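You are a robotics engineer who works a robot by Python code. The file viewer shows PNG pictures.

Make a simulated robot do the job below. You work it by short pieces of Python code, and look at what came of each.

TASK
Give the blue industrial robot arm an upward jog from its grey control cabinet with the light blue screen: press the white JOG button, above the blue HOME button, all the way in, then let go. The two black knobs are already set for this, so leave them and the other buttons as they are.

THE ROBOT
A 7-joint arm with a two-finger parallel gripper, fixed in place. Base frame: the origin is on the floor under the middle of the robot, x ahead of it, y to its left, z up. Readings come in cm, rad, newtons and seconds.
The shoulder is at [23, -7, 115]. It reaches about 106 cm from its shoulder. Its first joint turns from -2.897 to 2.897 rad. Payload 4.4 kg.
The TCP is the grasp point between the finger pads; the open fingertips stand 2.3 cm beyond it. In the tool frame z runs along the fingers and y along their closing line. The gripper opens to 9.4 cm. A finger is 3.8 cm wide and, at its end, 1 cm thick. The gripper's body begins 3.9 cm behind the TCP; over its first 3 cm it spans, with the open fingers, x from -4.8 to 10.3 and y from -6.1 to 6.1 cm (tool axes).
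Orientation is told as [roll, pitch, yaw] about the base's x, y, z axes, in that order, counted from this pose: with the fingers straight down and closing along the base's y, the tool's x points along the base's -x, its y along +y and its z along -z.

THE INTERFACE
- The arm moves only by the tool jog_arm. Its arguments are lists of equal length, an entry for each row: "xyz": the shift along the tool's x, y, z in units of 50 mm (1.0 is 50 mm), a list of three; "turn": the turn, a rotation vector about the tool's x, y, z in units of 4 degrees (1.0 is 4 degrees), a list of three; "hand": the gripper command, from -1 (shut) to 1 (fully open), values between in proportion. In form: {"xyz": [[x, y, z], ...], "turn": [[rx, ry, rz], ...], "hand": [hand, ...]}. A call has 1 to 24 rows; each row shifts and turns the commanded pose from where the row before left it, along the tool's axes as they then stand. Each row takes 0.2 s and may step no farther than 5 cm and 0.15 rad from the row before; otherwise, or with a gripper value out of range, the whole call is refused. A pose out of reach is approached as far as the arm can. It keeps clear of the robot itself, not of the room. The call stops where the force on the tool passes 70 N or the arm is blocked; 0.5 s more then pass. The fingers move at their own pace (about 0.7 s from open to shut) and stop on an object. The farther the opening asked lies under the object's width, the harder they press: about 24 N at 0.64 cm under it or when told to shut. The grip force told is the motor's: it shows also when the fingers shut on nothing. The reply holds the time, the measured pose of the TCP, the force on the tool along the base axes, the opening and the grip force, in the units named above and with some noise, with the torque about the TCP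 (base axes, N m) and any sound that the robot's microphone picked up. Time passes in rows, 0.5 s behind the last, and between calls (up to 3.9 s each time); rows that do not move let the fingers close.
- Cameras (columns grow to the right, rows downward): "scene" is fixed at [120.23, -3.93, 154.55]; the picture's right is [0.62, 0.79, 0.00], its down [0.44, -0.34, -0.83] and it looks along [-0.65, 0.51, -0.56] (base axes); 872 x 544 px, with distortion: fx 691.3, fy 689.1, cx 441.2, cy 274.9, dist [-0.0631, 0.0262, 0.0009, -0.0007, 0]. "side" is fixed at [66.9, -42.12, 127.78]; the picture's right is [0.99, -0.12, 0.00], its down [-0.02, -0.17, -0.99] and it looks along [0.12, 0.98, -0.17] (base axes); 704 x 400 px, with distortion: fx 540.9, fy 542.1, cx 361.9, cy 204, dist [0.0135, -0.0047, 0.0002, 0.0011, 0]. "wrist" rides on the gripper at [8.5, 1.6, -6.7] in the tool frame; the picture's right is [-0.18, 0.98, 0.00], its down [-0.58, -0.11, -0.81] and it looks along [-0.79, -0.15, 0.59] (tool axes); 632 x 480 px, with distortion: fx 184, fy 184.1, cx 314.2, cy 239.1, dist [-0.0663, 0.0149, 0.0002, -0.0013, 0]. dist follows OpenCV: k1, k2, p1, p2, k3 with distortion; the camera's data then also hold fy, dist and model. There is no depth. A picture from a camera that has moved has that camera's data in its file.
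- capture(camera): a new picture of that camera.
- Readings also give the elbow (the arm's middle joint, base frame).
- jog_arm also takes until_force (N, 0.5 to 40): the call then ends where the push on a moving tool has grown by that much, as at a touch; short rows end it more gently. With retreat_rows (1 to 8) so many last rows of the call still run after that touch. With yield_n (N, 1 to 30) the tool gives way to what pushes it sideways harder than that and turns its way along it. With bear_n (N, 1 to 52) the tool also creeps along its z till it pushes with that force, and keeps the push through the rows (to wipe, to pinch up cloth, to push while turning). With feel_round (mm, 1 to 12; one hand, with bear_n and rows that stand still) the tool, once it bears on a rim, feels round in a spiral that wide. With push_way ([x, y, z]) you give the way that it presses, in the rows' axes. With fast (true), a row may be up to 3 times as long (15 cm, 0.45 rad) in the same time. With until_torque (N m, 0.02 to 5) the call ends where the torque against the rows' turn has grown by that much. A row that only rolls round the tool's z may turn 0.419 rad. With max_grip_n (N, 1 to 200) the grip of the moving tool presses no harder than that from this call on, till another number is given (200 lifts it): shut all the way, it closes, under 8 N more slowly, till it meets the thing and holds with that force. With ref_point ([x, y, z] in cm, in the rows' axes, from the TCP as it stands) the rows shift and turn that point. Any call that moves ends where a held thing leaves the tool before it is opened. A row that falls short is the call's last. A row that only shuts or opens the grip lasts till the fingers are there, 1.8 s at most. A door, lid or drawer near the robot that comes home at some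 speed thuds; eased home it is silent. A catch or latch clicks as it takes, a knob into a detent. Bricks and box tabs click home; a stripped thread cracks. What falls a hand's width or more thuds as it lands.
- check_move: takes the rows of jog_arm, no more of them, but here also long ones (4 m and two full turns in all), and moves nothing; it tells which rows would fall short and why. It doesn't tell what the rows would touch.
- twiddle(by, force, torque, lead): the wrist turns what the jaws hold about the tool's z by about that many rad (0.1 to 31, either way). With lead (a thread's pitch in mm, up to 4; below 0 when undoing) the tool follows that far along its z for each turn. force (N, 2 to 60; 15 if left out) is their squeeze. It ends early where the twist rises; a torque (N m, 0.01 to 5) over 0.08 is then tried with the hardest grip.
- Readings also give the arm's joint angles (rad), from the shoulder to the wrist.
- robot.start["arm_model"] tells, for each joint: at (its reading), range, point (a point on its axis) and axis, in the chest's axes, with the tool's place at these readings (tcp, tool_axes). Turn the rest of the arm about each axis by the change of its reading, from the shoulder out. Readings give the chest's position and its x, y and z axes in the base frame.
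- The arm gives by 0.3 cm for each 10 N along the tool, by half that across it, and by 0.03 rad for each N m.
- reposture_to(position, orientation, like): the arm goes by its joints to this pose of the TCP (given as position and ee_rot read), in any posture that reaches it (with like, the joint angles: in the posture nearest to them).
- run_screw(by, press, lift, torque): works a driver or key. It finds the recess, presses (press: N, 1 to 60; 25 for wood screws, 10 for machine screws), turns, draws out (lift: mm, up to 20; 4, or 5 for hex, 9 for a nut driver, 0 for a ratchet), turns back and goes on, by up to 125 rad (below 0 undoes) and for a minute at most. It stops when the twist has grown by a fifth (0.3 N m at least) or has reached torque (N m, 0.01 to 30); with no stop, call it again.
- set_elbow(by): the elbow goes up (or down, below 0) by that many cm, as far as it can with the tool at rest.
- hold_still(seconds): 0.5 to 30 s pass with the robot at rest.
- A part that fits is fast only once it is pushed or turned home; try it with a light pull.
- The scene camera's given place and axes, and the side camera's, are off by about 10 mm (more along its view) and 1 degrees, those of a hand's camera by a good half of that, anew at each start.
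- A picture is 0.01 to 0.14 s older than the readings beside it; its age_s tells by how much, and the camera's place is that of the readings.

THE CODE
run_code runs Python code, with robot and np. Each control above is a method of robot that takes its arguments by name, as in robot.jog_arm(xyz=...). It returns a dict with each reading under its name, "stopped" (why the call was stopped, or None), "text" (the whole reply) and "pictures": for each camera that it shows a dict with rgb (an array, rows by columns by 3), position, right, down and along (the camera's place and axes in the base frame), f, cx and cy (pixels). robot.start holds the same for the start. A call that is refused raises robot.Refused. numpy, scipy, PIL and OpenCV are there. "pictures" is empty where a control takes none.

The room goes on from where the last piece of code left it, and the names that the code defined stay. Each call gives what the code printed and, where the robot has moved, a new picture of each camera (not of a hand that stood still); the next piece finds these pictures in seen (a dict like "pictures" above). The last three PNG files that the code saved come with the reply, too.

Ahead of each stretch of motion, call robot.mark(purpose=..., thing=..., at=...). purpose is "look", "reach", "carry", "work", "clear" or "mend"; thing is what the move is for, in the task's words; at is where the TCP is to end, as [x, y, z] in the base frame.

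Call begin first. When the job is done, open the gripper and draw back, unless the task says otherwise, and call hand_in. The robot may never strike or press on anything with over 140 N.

Request:
begin()

```text
The code runs in /workdir/runs/start0.
time_s: 0.0
position: [45.08, 36.35, 125.93]
ee_rot: [0.001, 0.001, 0.0]
ft_force: [0.2, -0.4, 0.5]
torque: [0.01, -0.03, 0.02]
grip_width: 9.4
grip_force: 0.0
joint angles: [-1.094, 0.136, 0.007, 1.955, -0.002, 1.051, 1.103]
elbow: [27.55, 2.32, 160.47]
chest position: [23.1, 0.01, 115.03]
chest axes: [[1.0, -0.0002, -0.001], [0.0002, 1.0, -0.0003], [0.001, 0.0003, 1.0]]
at 0 s; pictures: scene, wrist, side
```

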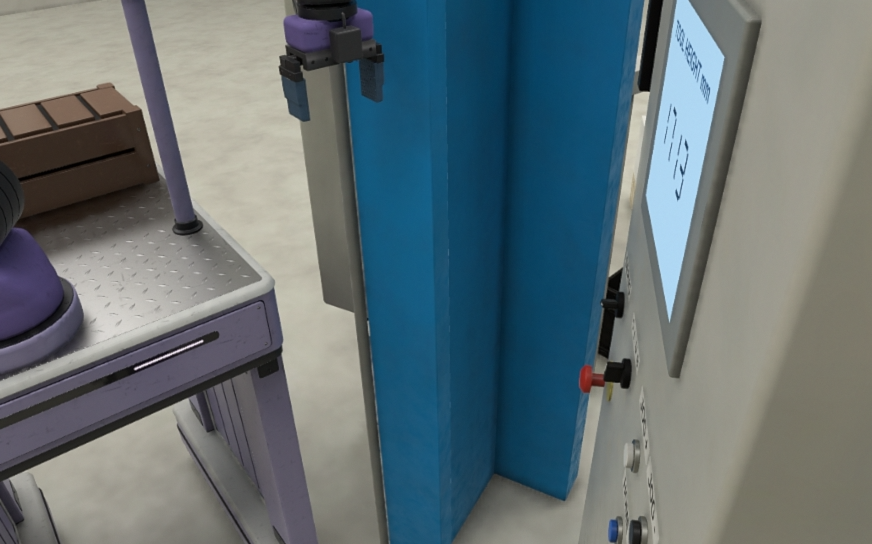

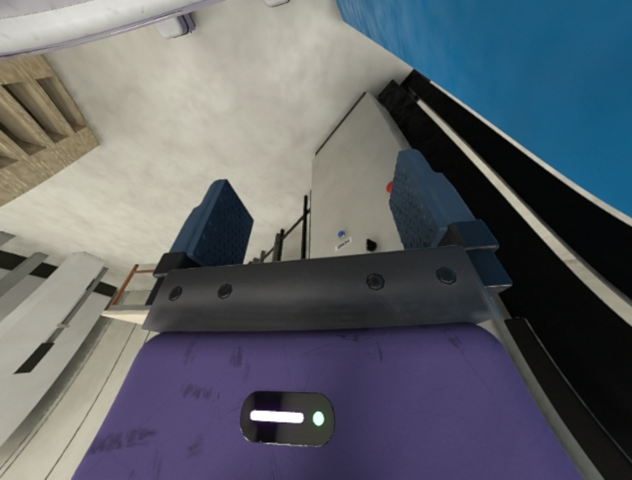

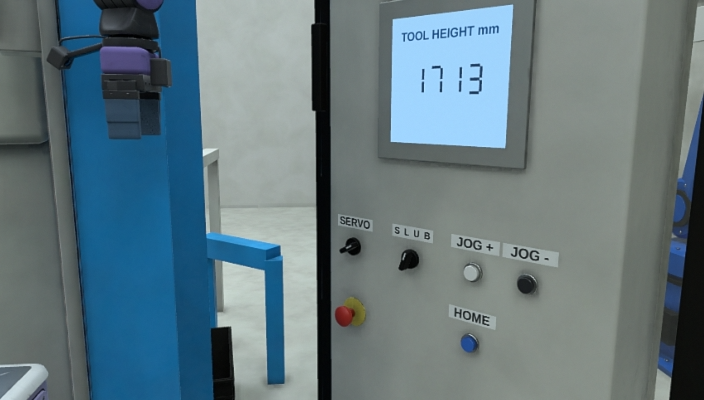

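```python
from PIL import Image
import cv2
print(robot.start.keys())
print(robot.start['arm_model'])
P=robot.start['pictures']
for k,v in P.items():
    print(k,{a:b for a,b in v.items() if a!='rgb'})
def crop(p,box,s,name):
    im=Image.fromarray(np.asarray(p['rgb']).astype(np.uint8)).crop(box)
    im=im.resize((im.width*s,im.height*s),Image.BICUBIC); im.save(name)
crop(P['side'],(320,200,580,370),5,'a.png')
crop(P['scene'],(560,270,700,544),5,'b.png')
crop(P['wrist'],(290,150,440,280),6,'c.png')
```

```text
dict_keys(['stopped', 'text', 'time_s', 'position', 'ee_rot', 'ft_force', 'torque', 'grip_width', 'grip_force', 'joint angles', 'elbow', 'chest position', 'chest axes', 'pictures', 'arm_model'])
{'at': [-1.09467, 0.13631, 0.00681, 1.95529, -0.00105, 1.04999, 1.10218], 'range': [[-2.86234, 2.86234], [-1.46608, 2.05949], [-2.56563, 2.56563], [0.03491, 2.56563], [-2.86234, 2.86234], [-2.00713, 2.00713], [-3.00197, 3.00197]], 'point': [[-0.1, -7.03, -15.95], [-0.11, -7.04, 0.05], [0.75, -5.35, 13.91], [4.62, 2.28, 45.7], [10.76, 14.38, 42.75], [21.8, 36.15, 28.77], [21.8, 36.15, 21.77]], 'axis': [[0.001, 0.0003, -1.0], [-0.8887, 0.4584, -0.0007], [0.0613, 0.1205, 0.9908], [-0.8918, 0.4523, 0.0002], [0.3924, 0.774, -0.497], [-0.8921, 0.4519, -0.0008], [0.001, 0.0003, -1.0]], 'slides': [False, False, False, False, False, False, False], 'tcp': [21.81, 36.15, 11.07], 'tool_axes': [[-1.0, 0.0003, -0.001], [0.0003, 1.0, 0.0003], [0.001, 0.0003, -1.0]]}
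scene {'position': array([120.23,  -3.93, 154.55]), 'right': array([0.6177, 0.7864, 0.    ]), 'down': array([ 0.4366, -0.3429, -0.8317]), 'along': array([-0.6541,  0.5138, -0.5552]), 'f': 691.3, 'cx': 441.2, 'cy': 274.9, 'fy': 689.1, 'dist': array([-0.0631,  0.0262,  0.0009, -0.0007,  0.    ]), 'model': 'radial', 'age_s': 0.037}
wrist {'position': array([ 36.63,  37.85, 132.51]), 'right': array([0.1841, 0.9829, 0.002 ]), 'down': array([ 0.582 , -0.1107,  0.8056]), 'along': array([ 0.7921, -0.1471, -0.5925]), 'f': 184.0, 'cx': 314.2, 'cy': 239.1, 'fy': 184.1, 'dist': array([-0.0663,  0.0149,  0.0002, -0.0013,  0.    ]), 'model': 'radial', 'age_s': 0.054}
side {'position': array([ 66.9 , -42.12, 127.78]), 'right': array([ 0.9926, -0.1213,  0.    ]), 'down': array([-0.0202, -0.1651, -0.9861]), 'along': array([ 0.1196,  0.9788, -0.1663]), 'f': 540.9, 'cx': 361.9, 'cy': 204.0, 'fy': 542.1, 'dist': array([ 0.0135, -0.0047,  0.0002,  0.0011,  0.    ]), 'model': 'radial', 'age_s': 0.042}
at 0 s; pictures: a.png, b.png, c.png
```

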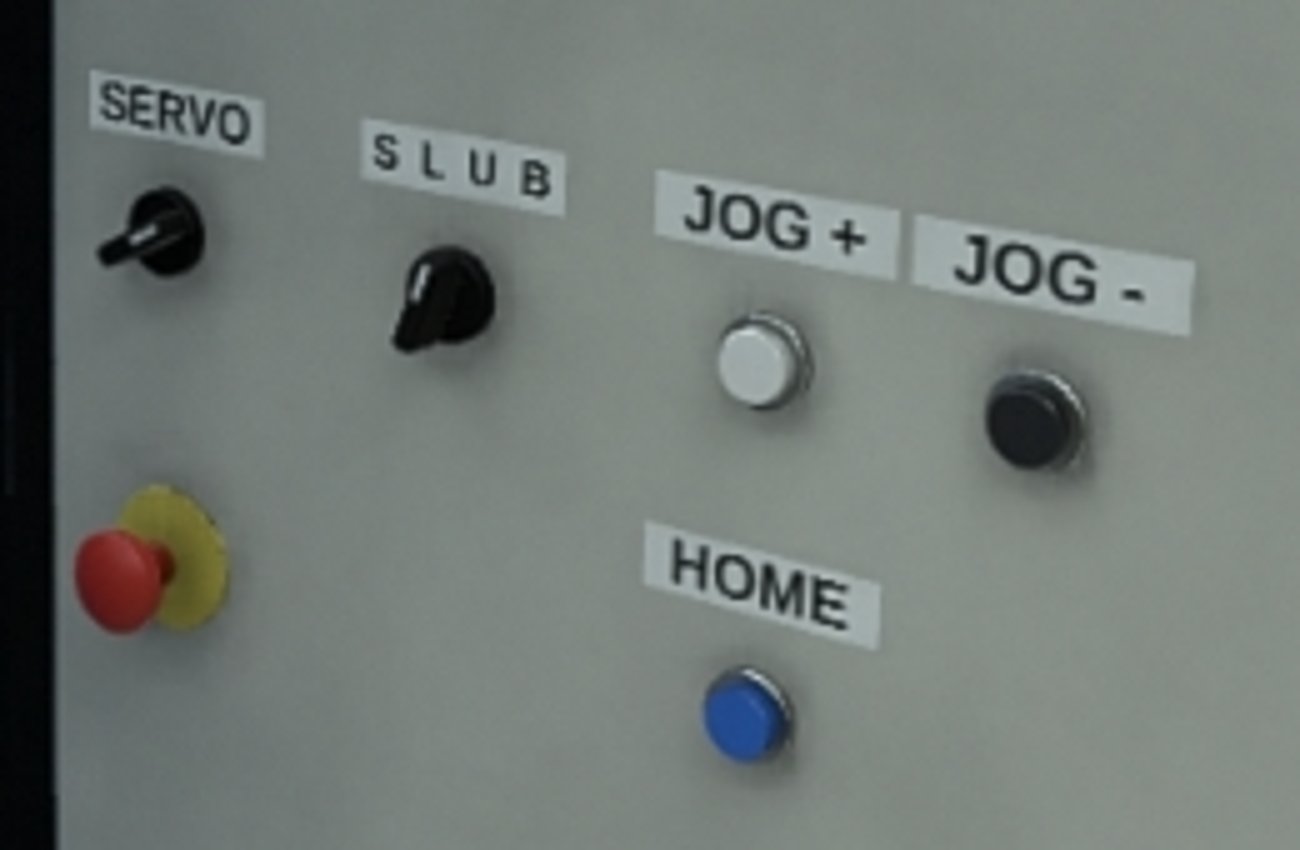

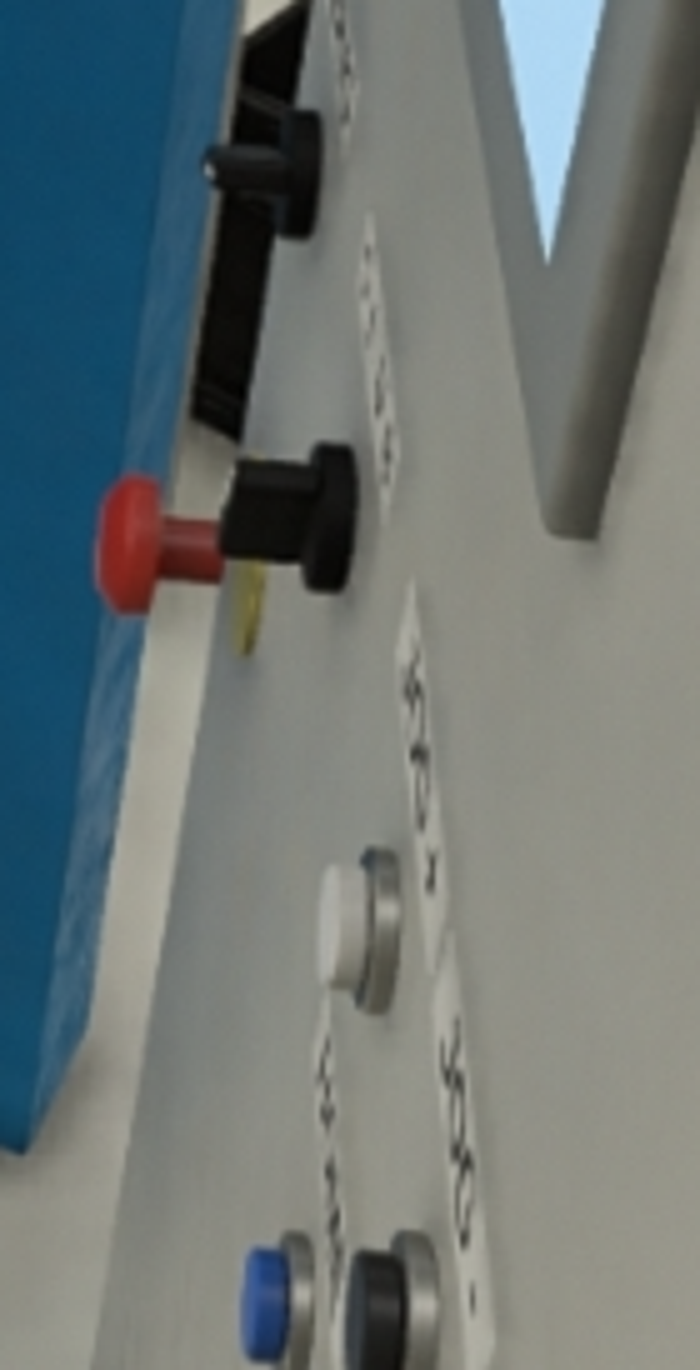

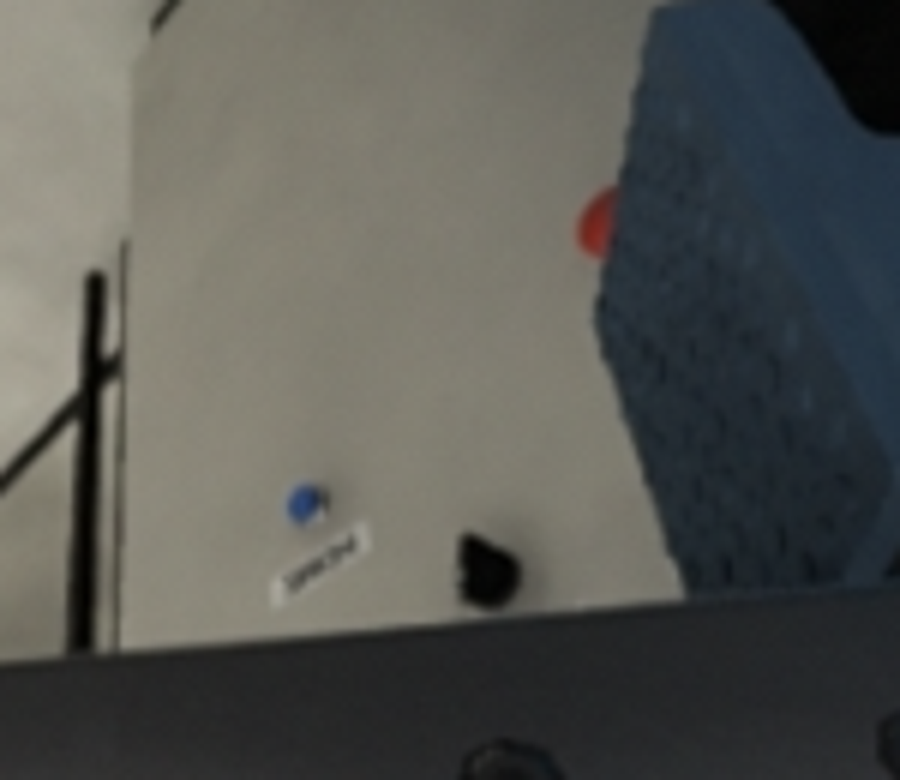

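```python
def Kd(p):
    return np.array([[p['f'],0,p['cx']],[0,p.get('fy',p['f']),p['cy']],[0,0,1]]),np.array(p['dist'])
def ray(p,uv):
    K,d=Kd(p)
    x=cv2.undistortPointsIter(np.array([[uv]],float),K,d,None,None,(3,100,1e-9))[0,0]
    v=np.array(p['right'])*x[0]+np.array(p['down'])*x[1]+np.array(p['along'])
    return np.array(p['position'],float),v/np.linalg.norm(v)
def proj(p,X):
    K,d=Kd(p); R=np.array([p['right'],p['down'],p['along']])
    c=(np.atleast_2d(X)-p['position'])@R.T
    return cv2.projectPoints(c,np.zeros(3),np.zeros(3),K,d)[0][:,0]
def tri(rs):
    A=sum(np.eye(3)-np.outer(v,v) for o,v in rs); b=sum((np.eye(3)-np.outer(v,v))@o for o,v in rs)
    X=np.linalg.solve(A,b)
    return X,[round(float(np.linalg.norm(np.cross(X-o,v))),2) for o,v in rs]
sd=lambda x,y:(320+x/5-.5,200+y/5-.5)
sc=lambda x,y:(560+x/5-.5,270+y/5-.5)
wr=lambda x,y:(290+x/6-.5,150+y/6-.5)
pts={'white':(sd(750,367),sc(329,928)),'blue':(sd(738,722),sc(249,1305)),'black':(sd(1022,428),sc(356,1317)),
'red':(sd(112,582),sc(108,545)),'jog+TL':(sd(657,170),sc(413,575)),'jog+BR':(sd(897,280),sc(432,975)),'slubTL':(sd(363,120),sc(370,210)),'slubBR':(sd(563,215),sc(387,528)),
'scrBR':((506.5,148),sc(548,268))}
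T={}
for k,(a,b) in pts.items():
    X,e=tri([ray(P['side'],a),ray(P['scene'],b)]);T[k]=X;print(k,X.round(2),e, proj(P['wrist'],X).round(1))
print(wr(303,503))
print(tri([ray(P['side'],pts['blue'][0]),ray(P['scene'],pts['blue'][1]),ray(P['wrist'],wr(303,503))]))
crop(P['side'],(360,0,560,180),5,'a.png')
crop(P['scene'],(620,0,780,390),3,'b.png')
crop(P['side'],(30,0,200,160),6,'c.png')
```

```text
white [ 94.61  39.42 102.06] [0.35, 0.35] [[349.1 265.1]]
blue [94.67 39.56 89.88] [0.37, 0.37] [[345.9 237.1]]
black [100.83  32.69 102.01] [0.3, 0.3] [[331.8 274.3]]
red [75.31 56.24 89.13] [0.4, 0.4] [[398.6 190.4]]
jog+TL [ 92.46  43.27 107.75] [0.33, 0.33] [[363.1 276.7]]
jog+BR [ 98.35  37.01 105.57] [0.21, 0.21] [[343.7 279.4]]
slubTL [ 84.13  52.24 107.8 ] [0.33, 0.33] [[396.7 261.3]]
slubBR [ 89.99  46.08 105.64] [0.29, 0.29] [[371.3 266.3]]
scrBR [ 98.17  35.55 122.45] [0.16, 0.16] [[343.8 331. ]]
(340.0, 233.33333333333331)
(array([94.18121785, 38.55628824, 89.64634127]), [0.9, 1.08, 1.66])
at 0 s; pictures: a.png, b.png, c.png
```

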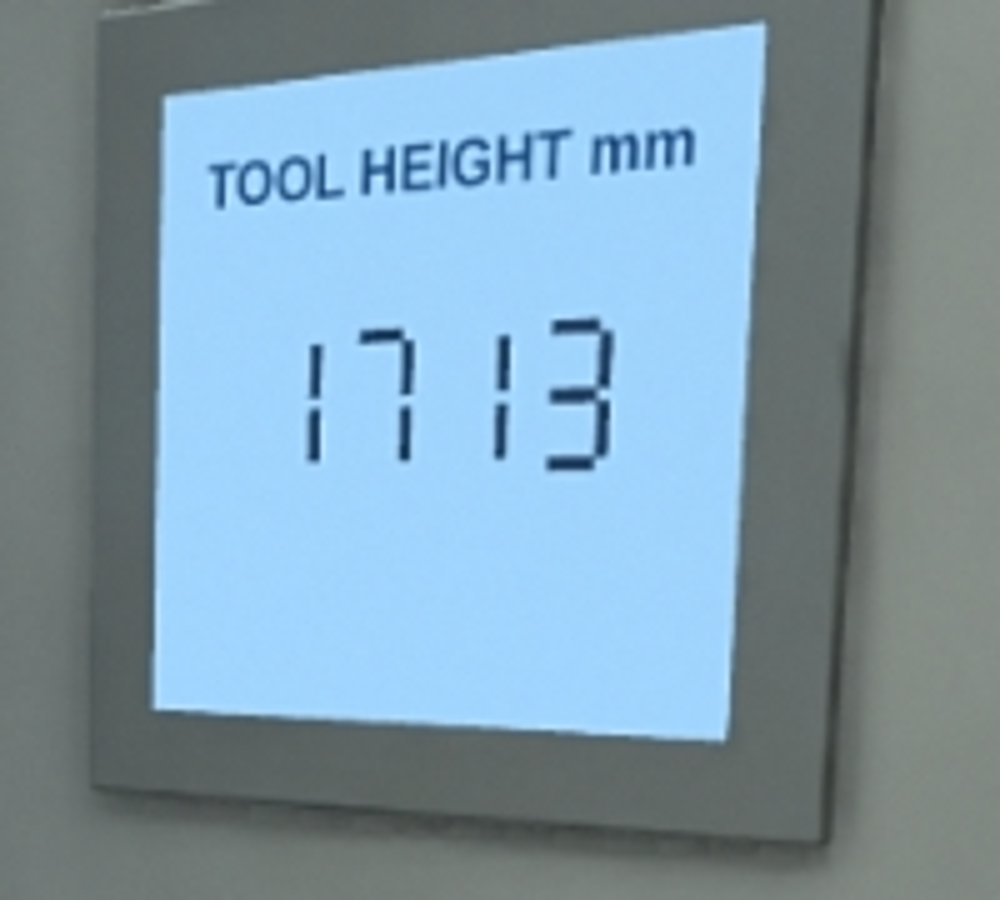

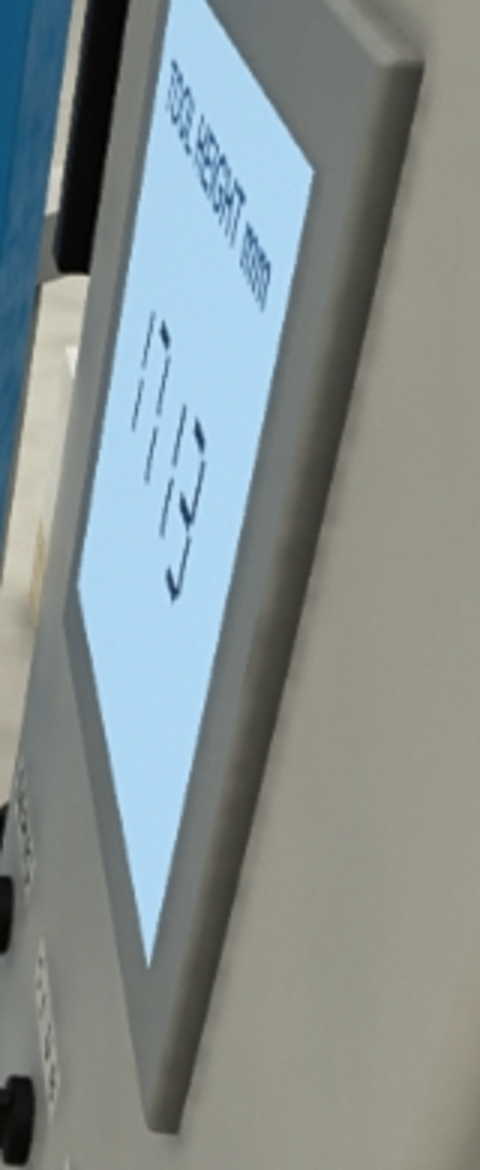

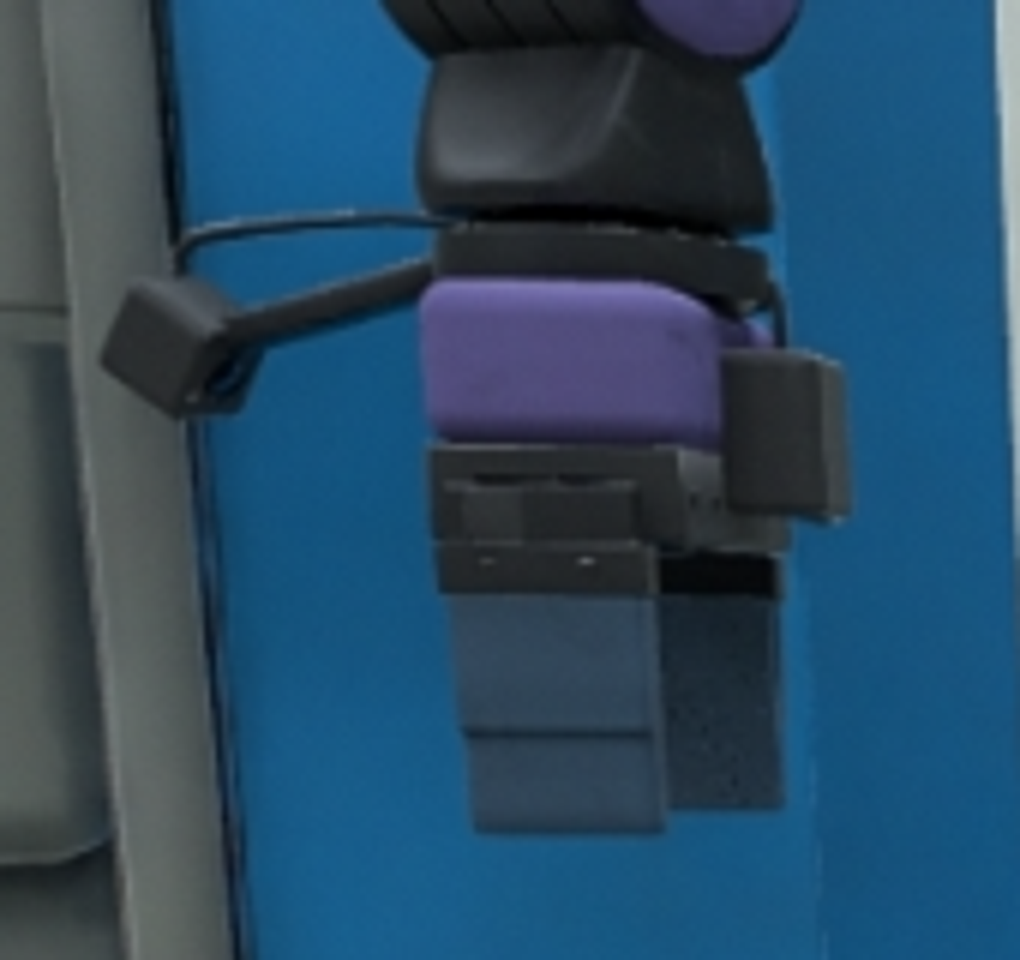

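```python
from scipy.spatial.transform import Rotation as Rot
R00=np.diag([-1.,1,-1])
def Rof(e): return Rot.from_euler('xyz',e).as_matrix()@R00
s5=lambda x,y:(360+x/5-.5,y/5-.5); c3=lambda x,y:(620+x/3-.5,y/3-.5)
S={}
for k,a,b in [('BL',s5(153,709),c3(78,588)),('BR',s5(727,741),c3(149,969)),('TR',s5(766,22),c3(314,174))]:
    S[k],e=tri([ray(P['side'],a),ray(P['scene'],b)]);print(k,S[k].round(2),e)
nn=np.cross(S['BR']-S['BL'],S['TR']-S['BR']);nn/=-np.linalg.norm(nn);print(nn,np.degrees(np.arctan2(nn[1],nn[0])))
for uv in [(495,472),(566,498),(452,540)]:
    o,v=ray(P['scene'],uv);print('pillar foot',(o-v*o[2]/v[2]).round(1))
yaw=np.radians(43)
n=np.array([np.cos(yaw),np.sin(yaw),0]); up=np.array([0,0,1.]); left=np.cross(up,n)
Rg=np.column_stack([-up,left,n]);print(np.linalg.det(Rg))
def rows(p0,R0,poses):
    xyz=[];turn=[]
    for p,R in poses:
        xyz.append((R0.T@(p-p0)/5).tolist());turn.append((np.degrees(Rot.from_matrix(R0.T@R).as_rotvec())/4).tolist());p0,R0=p,R
    return xyz,turn
def line(p0,R0,p1,R1,N):
    rv=Rot.from_matrix(R0.T@R1).as_rotvec();out=[]
    for i in range(1,N+1):
        t=i/N;s=t*t*(3-2*t)
        out.append((p0+(p1-p0)*s,R0@Rot.from_rotvec(rv*s).as_matrix()))
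    return out
p0=np.array(robot.start['position']);R0=Rof(robot.start['ee_rot'])
B=T['white']+np.array([-.3,-.6,-.1])
p1=B-n*(2.3+6.5)
xyz,turn=rows(p0,R0,line(p0,R0,p1,Rg,20))
hand=np.clip(np.linspace(1,-2.2,20),-1,1).tolist()
print(p1,np.linalg.norm(xyz,axis=1).max(),np.linalg.norm(turn,axis=1).max()*4)
print(robot.check_move(xyz=xyz+[[0,0,1.8]],turn=turn+[[0,0,0]],hand=hand+[-1])['text'])
```

```text
BL [ 83.46  51.46 122.58] [0.31, 0.31]
BR [ 98.04  35.72 122.43] [0.23, 0.23]
TR [ 97.99  35.35 142.79] [0.15, 0.15]
[0.733596   0.67943798 0.01417533] 42.80507236488626
pillar foot [26.8 88.9  0. ]
pillar foot [45.6 98.   0. ]
pillar foot [36.6 65.3  0. ]
1.0
[ 87.87279994  32.82219023 101.95514628] 0.7352091384735443 7.306801349032726
every row is in reach
at 0 s; pictures: scene, wrist, side
```

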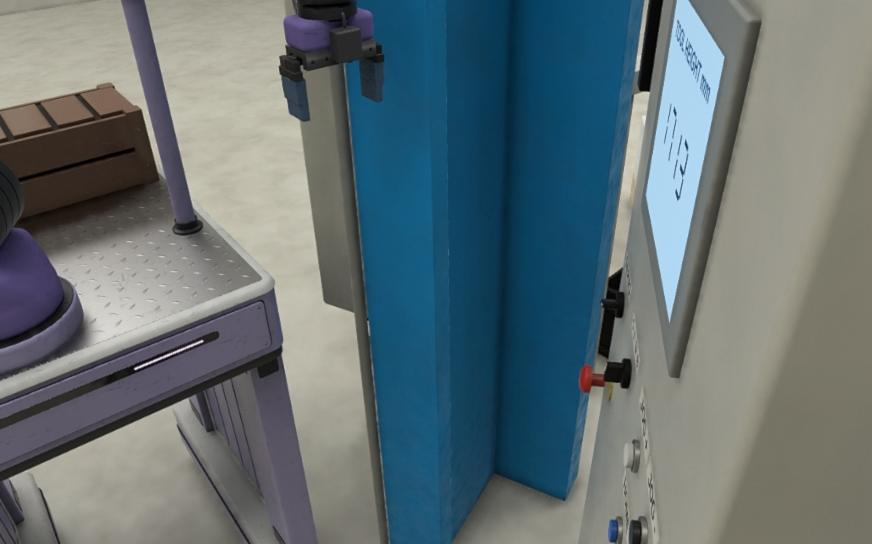

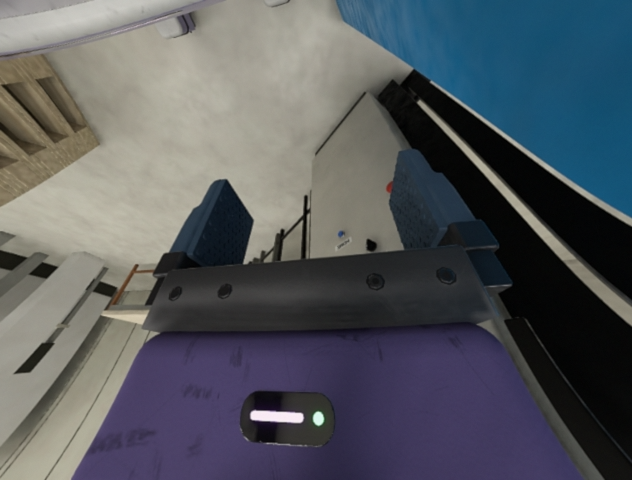

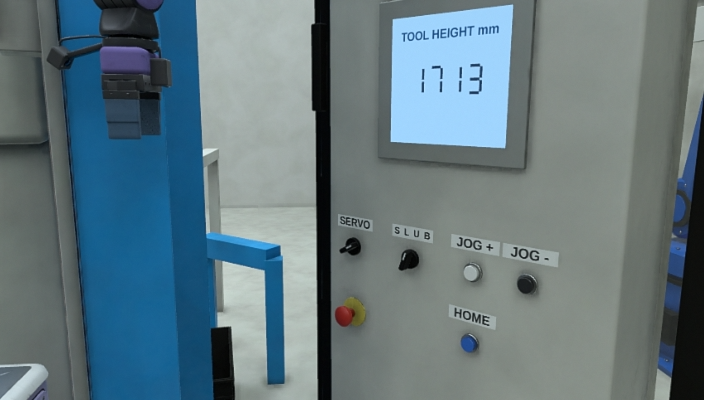

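```python
robot.mark(purpose="reach",thing="white JOG button",at=p1.round(1).tolist())
r=robot.jog_arm(xyz=xyz,turn=turn,hand=hand)
print(r['text'])
```

```text
time_s: 5.8
position: [87.74, 32.61, 102.03]
ee_rot: [0.116, -1.567, 0.629]
ft_force: [1.2, -0.2, 0.2]
torque: [0.01, 0.03, 0.02]
grip_width: 0.02
grip_force: 19.0
joint angles: [-1.162, 1.25, -0.941, 1.847, 0.003, -1.323, 0.873]
elbow: [44.11, 32.77, 127.55]
joints allow a turn about the tool's z of: [4.887, -2.094]
chest position: [23.15, 0.05, 115.02]
chest axes: [[1.0, 0.0, -0.0013], [0.0, 1.0, -0.0006], [0.0013, 0.0006, 1.0]]
at 6 s; pictures: scene, wrist, side
```

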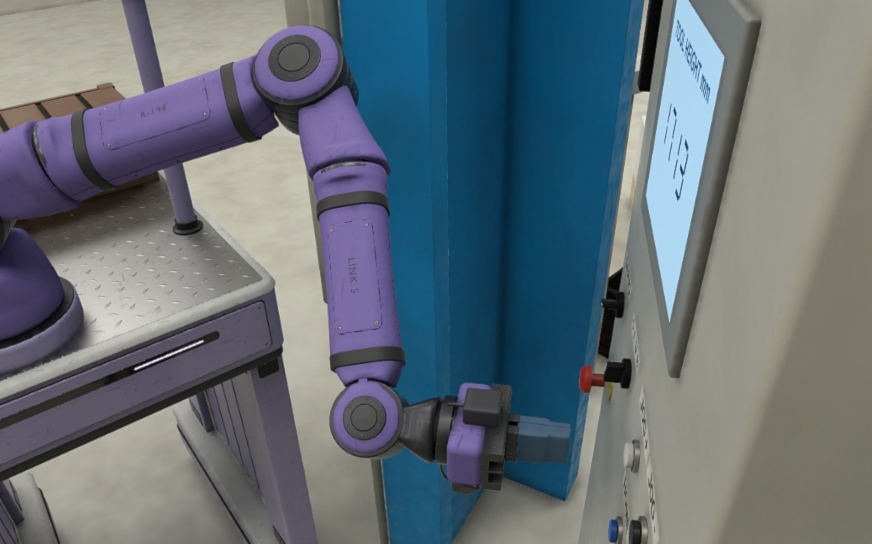

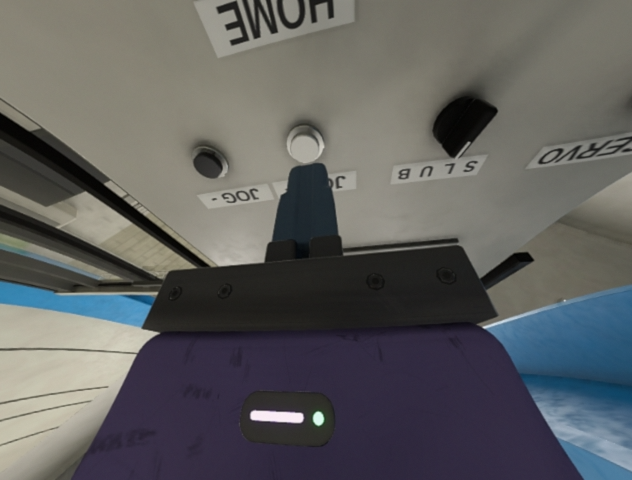

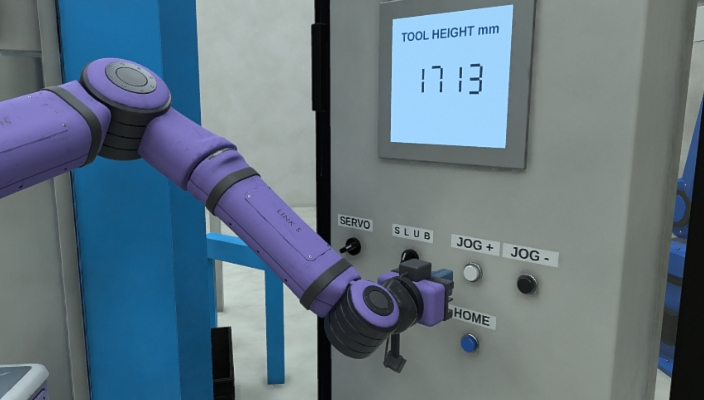

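```python
from PIL import ImageDraw
Q=dict(seen)
pc=np.array(r['position']);Rc=Rof(r['ee_rot']);print(Rc.round(3))
tipc=np.array([pc+Rc@np.array([a,b,2.3]) for a,b in [(-1.9,-1),(-1.9,1),(1.9,1),(1.9,-1)]])
def crop2(p,box,s,name,X):
    im=Image.fromarray(np.asarray(p['rgb']).astype(np.uint8)).crop(box)
    im=im.resize((im.width*s,im.height*s),Image.BICUBIC);d=ImageDraw.Draw(im)
    for u,v in proj(p,X):
        x=(u+.5-box[0])*s;y=(v+.5-box[1])*s;d.ellipse([x-3,y-3,x+3,y+3],fill='red');print(name,round(x),round(y))
    im.save(name)
X=np.vstack([tipc,T['white']])
crop2(Q['side'],(410,245,500,310),12,'a.png',X)
crop2(Q['scene'],(520,400,660,490),8,'b.png',X)
crop2(Q['wrist'],(260,110,360,210),9,'c.png',X)
```

```text
[[-0.003 -0.678  0.735]
 [-0.002  0.735  0.678]
 [-1.     0.    -0.004]]
a.png 546 368
a.png 408 337
a.png 400 627
a.png 537 662
a.png 739 359
b.png 259 325
b.png 264 207
b.png 235 415
b.png 230 534
b.png 843 416
c.png 412 1076
c.png 650 1047
c.png 585 669
c.png 283 716
c.png 521 385
at 6 s; pictures: a.png, b.png, c.png
```

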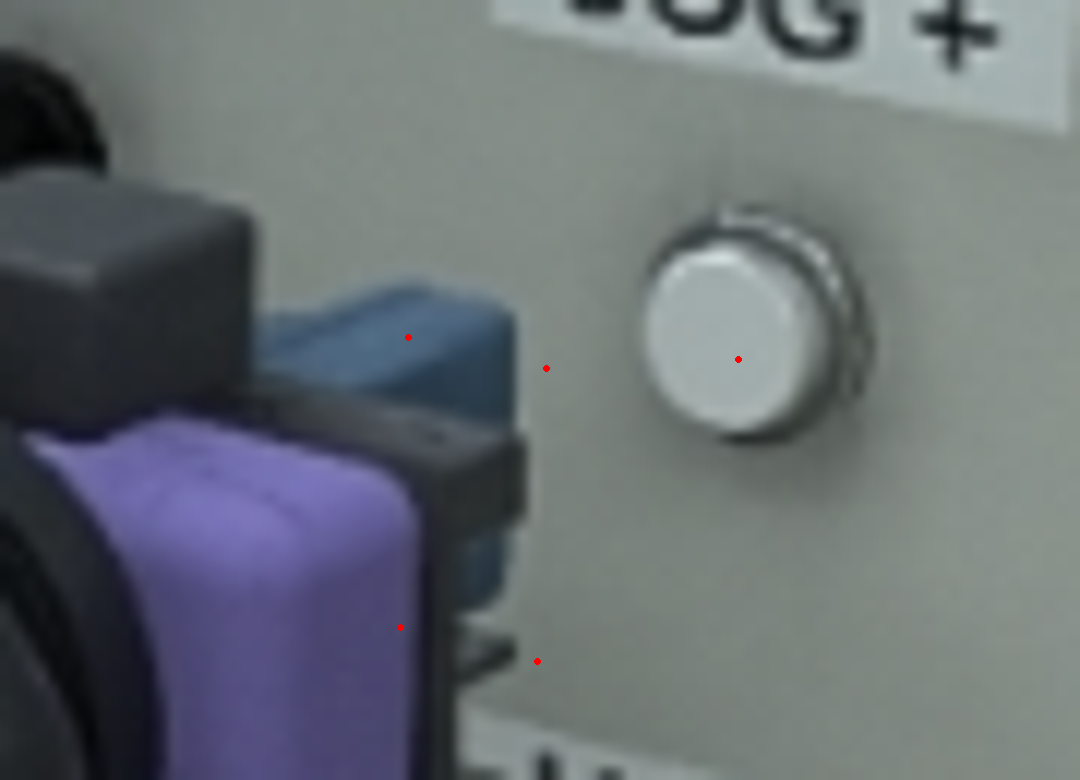

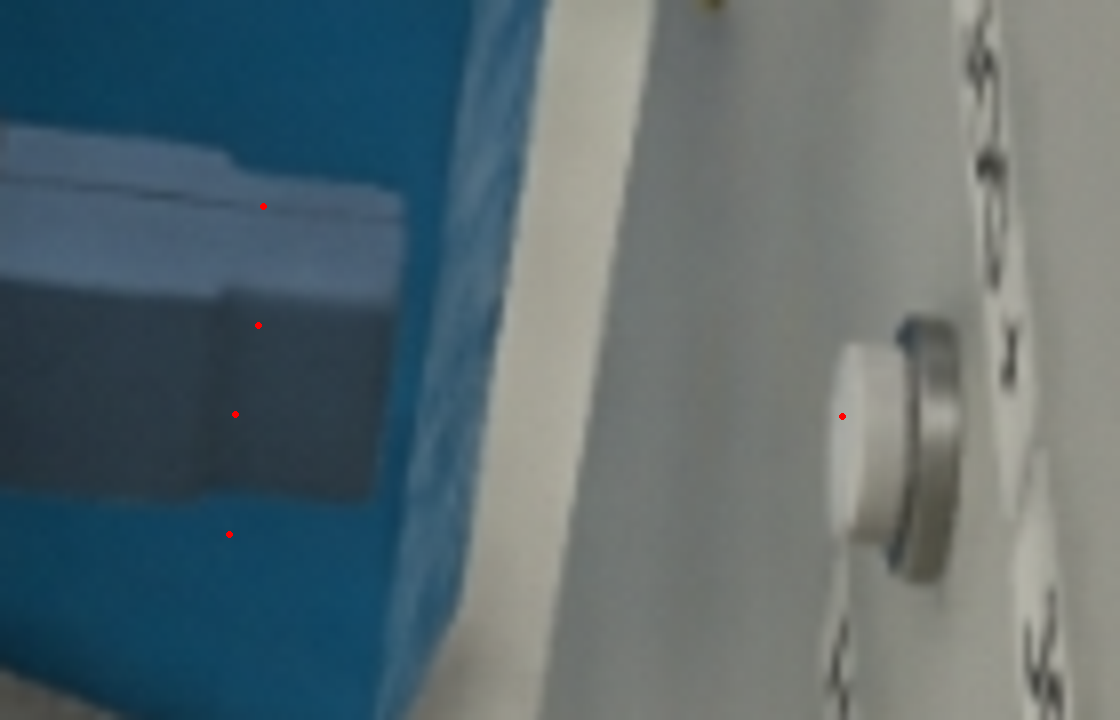

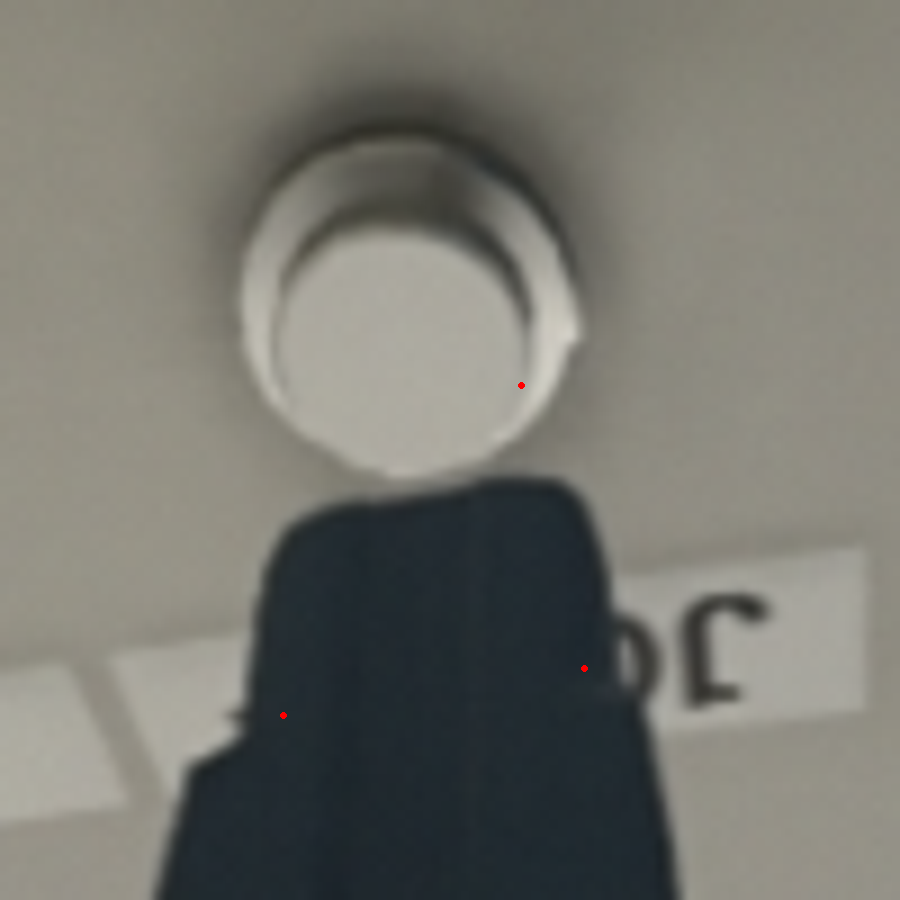

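```python
a12=lambda x,y:(410+x/12-.5,245+y/12-.5); b8=lambda x,y:(520+x/8-.5,400+y/8-.5); c9=lambda x,y:(260+x/9-.5,110+y/9-.5)
M={}
for k,a,b in [('TR',a12(517,318),b8(398,303)),('BR',a12(503,600),b8(372,498)),('TL',a12(418,281),b8(403,192)),('btn',a12(720,340),b8(846,443))]:
    M[k],e=tri([ray(Q['side'],a),ray(Q['scene'],b)]);print(k,M[k].round(2),(Rc.T@(M[k]-pc)).round(2),e)
tc=(M['BR']+M['TL'])/2
print('btn rel tip',(Rc.T@(M['btn']-tc)).round(2))
# wrist: PnP with the panel's points
W=Q['wrist']
o,v=ray(W,c9(402,353));ot=Rc.T@(o-pc);vt=Rc.T@v;print(ot,vt)
for z in (7,8,9):print(z,(ot+vt*(z-ot[2])/vt[2]).round(2))
for uv in [c9(275,520),c9(585,472)]:
    o,v=ray(W,uv);vt=Rc.T@v;print('tip corner',(ot+vt*(1.9-ot[0])/vt[0]).round(2))
tip0=np.array([p0+R0@np.array([a,b,2.3]) for a in (-1.9,1.9) for b in (-5.7,-4.7,4.7,5.7)])
crop2(P['side'],(80,80,180,160),8,'a.png',tip0)
crop2(P['scene'],(260,40,400,140),7,'b.png',tip0)
crop2(P['wrist'],(150,120,500,300),3,'c.png',tip0)
```

```text
TR [ 90.53  35.43 103.75] [-1.73  0.18  3.96] [0.28, 0.28]
BR [90.48 35.59 99.98] [2.04 0.33 4.05] [0.25, 0.25]
TL [ 89.5   36.59 103.99] [-1.97  1.74  3.98] [0.2, 0.2]
btn [ 94.6   39.42 102.07] [-0.08  0.36  9.66] [0.34, 0.34]
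btn rel tip [-0.11 -0.68  5.65]
[ 8.51528701  1.61461292 -6.50158537] [-0.44051734 -0.13044579  0.8882164 ]
7 [ 1.82 -0.37  7.  ]
8 [ 1.32 -0.52  8.  ]
9 [ 0.83 -0.66  9.  ]
tip corner [ 1.9  -1.25  4.66]
tip corner [1.9  1.09 4.58]
a.png 478 527
a.png 495 523
a.png 637 493
a.png 650 490
a.png 229 528
a.png 250 525
a.png 421 494
a.png 437 491
b.png 223 600
b.png 275 586
b.png 732 467
b.png 778 455
b.png 123 538
b.png 173 525
b.png 623 412
b.png 668 401
c.png 298 346
c.png 333 342
c.png 706 296
c.png 749 291
c.png 217 239
c.png 259 231
c.png 729 159
c.png 784 151
at 6 s; pictures: a.png, b.png, c.png
```

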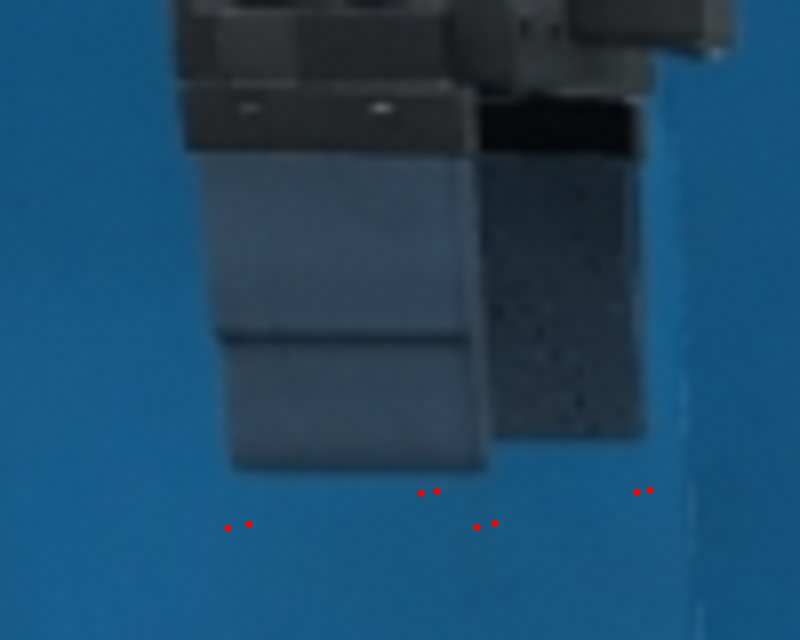

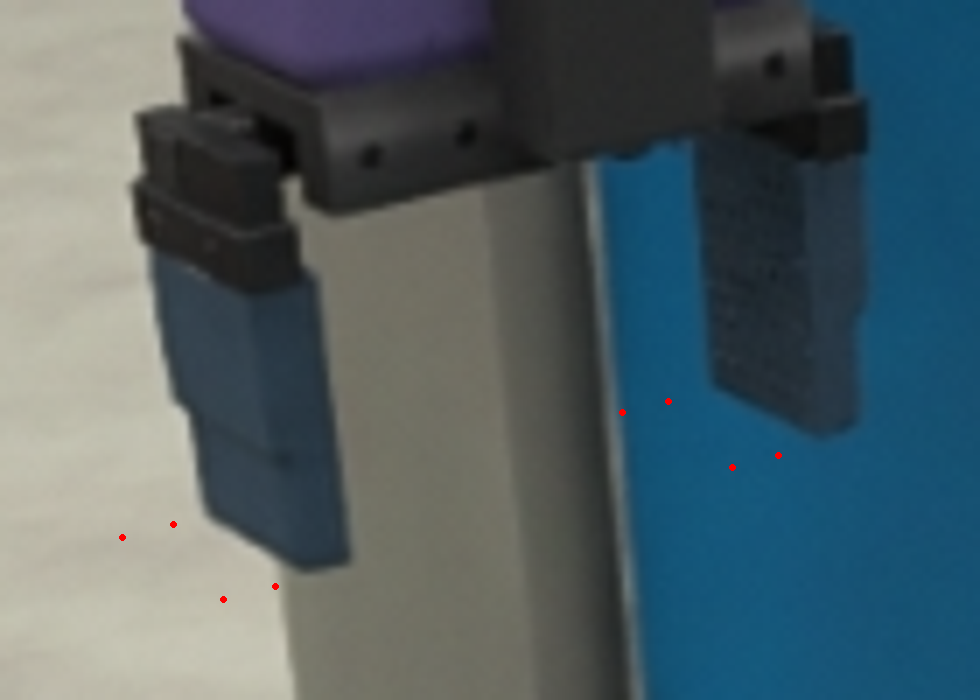

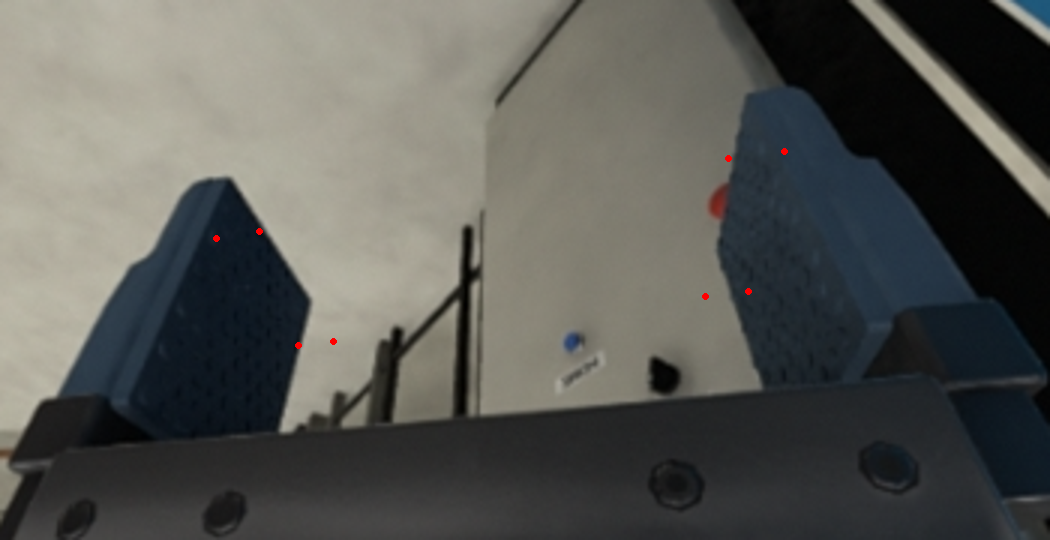

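```python
steps=[[-.03,-.2,1.1],[-.04,-.22,1.3],[-.03,-.18,1.2],[0,0,.6],[0,0,.4],[0,0,.3]]+[[0,0,.16]]*18
xyz=(np.array(steps)/5).tolist()
robot.mark(purpose="work",thing="white JOG button",at=(pc+Rc@np.array([-.1,-.6,6.2])).round(1).tolist())
r2=robot.jog_arm(xyz=xyz,turn=[[0,0,0]]*24,hand=[-1]*24,until_force=15)
print(r2['text']);pp=np.array(r2['position']);print('went',(Rc.T@(pp-pc)).round(2),'F',(Rc.T@np.array(r2['ft_force'])).round(1))
if r2['stopped']:
    back=[.6,1.4,2.0,2.4,2.4,1.8,1.0,.4]
    robot.mark(purpose="clear",thing="white JOG button",at=(pp-n*sum(back)).round(1).tolist())
    r3=robot.jog_arm(xyz=[[0,0,-b/5] for b in back],turn=[[0,0,0]]*8,hand=[-1,-1,-1,-.4,.3,1,1,1])
    print(r3['text'])
Z=r2['pictures']
crop(Z['scene'],(560,400,700,490),8,'a.png')
crop(Z['side'],(320,0,620,380),3,'b.png')
crop(Z['wrist'],(220,80,400,260),5,'c.png')
```

```text
time_s: 10.7
position: [92.46, 36.22, 102.11]
ee_rot: [0.088, -1.566, 0.665]
ft_force: [-3.4, -2.1, -1.0]
torque: [-0.04, -0.02, -0.01]
grip_width: 0.02
grip_force: 18.8
joint angles: [-1.11, 1.278, -0.929, 1.665, -0.007, -1.203, 0.874]
elbow: [46.25, 32.18, 126.15]
joints allow a turn about the tool's z of: [5.061, -2.094]
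chest position: [23.15, 0.05, 115.02]
chest axes: [[1.0, 0.0, -0.0013], [0.0, 1.0, -0.0006], [0.0013, 0.0006, 1.0]]
heard: click
stopped in row 17: the force on the tool changed by as much as was asked; the commanded pose now lies on the row's line, as far along as the tool got
went [-0.1  -0.55  5.92] F [ 1.   0.8 -3.9]
time_s: 12.6
position: [83.56, 28.07, 102.29]
ee_rot: [1.764, -1.569, -1.02]
ft_force: [0.6, -0.5, -0.6]
torque: [-0.02, 0.02, -0.01]
grip_width: 9.4
grip_force: 0.1
joint angles: [-1.176, 1.215, -0.941, 2.016, -0.009, -1.466, 0.862]
elbow: [43.22, 32.75, 128.95]
joints allow a turn about the tool's z of: [4.887, -2.094]
chest position: [23.14, 0.05, 115.02]
chest axes: [[1.0, 0.0, -0.0013], [0.0, 1.0, -0.0006], [0.0013, 0.0006, 1.0]]
Traceback (most recent call last):
  File "code7", line 13, in <module>
    crop(Z['scene'],(560,400,700,490),8,'a.png')
         ~^^^^^^^^^
KeyError: 'scene'
at 13 s; pictures: scene, wrist, side
```

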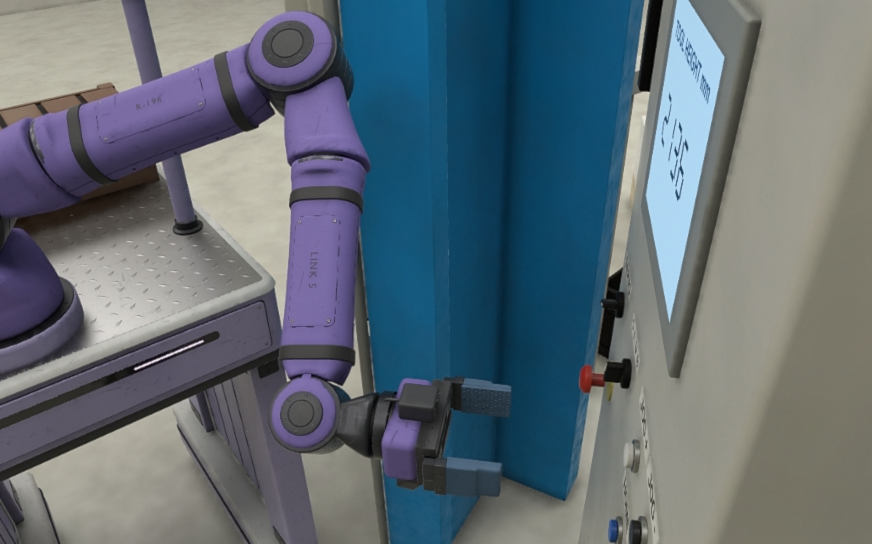

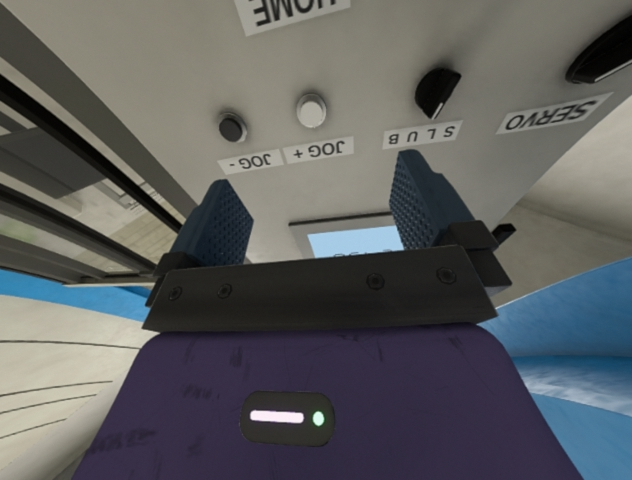

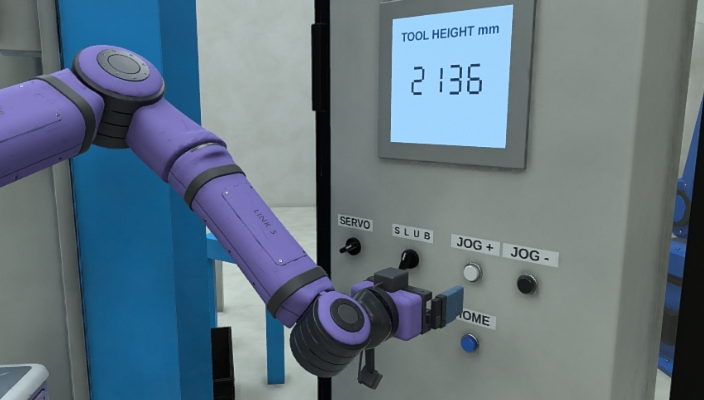

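```python
c=robot.capture(camera='side')['pictures']['side']
im=np.hstack([np.asarray(P['side']['rgb'])[0:380,320:704],np.asarray(c['rgb'])[0:380,320:704]]).astype(np.uint8)
Image.fromarray(im).resize((1536,760),Image.BICUBIC).save('a.png')
c=robot.capture(camera='scene')['pictures']['scene']
im=np.hstack([np.asarray(P['scene']['rgb'])[270:544,560:700],np.asarray(c['rgb'])[270:544,560:700]]).astype(np.uint8)
Image.fromarray(im).resize((1120,1096),Image.BICUBIC).save('b.png')
```

```text
at 13 s; pictures: a.png, b.png
```

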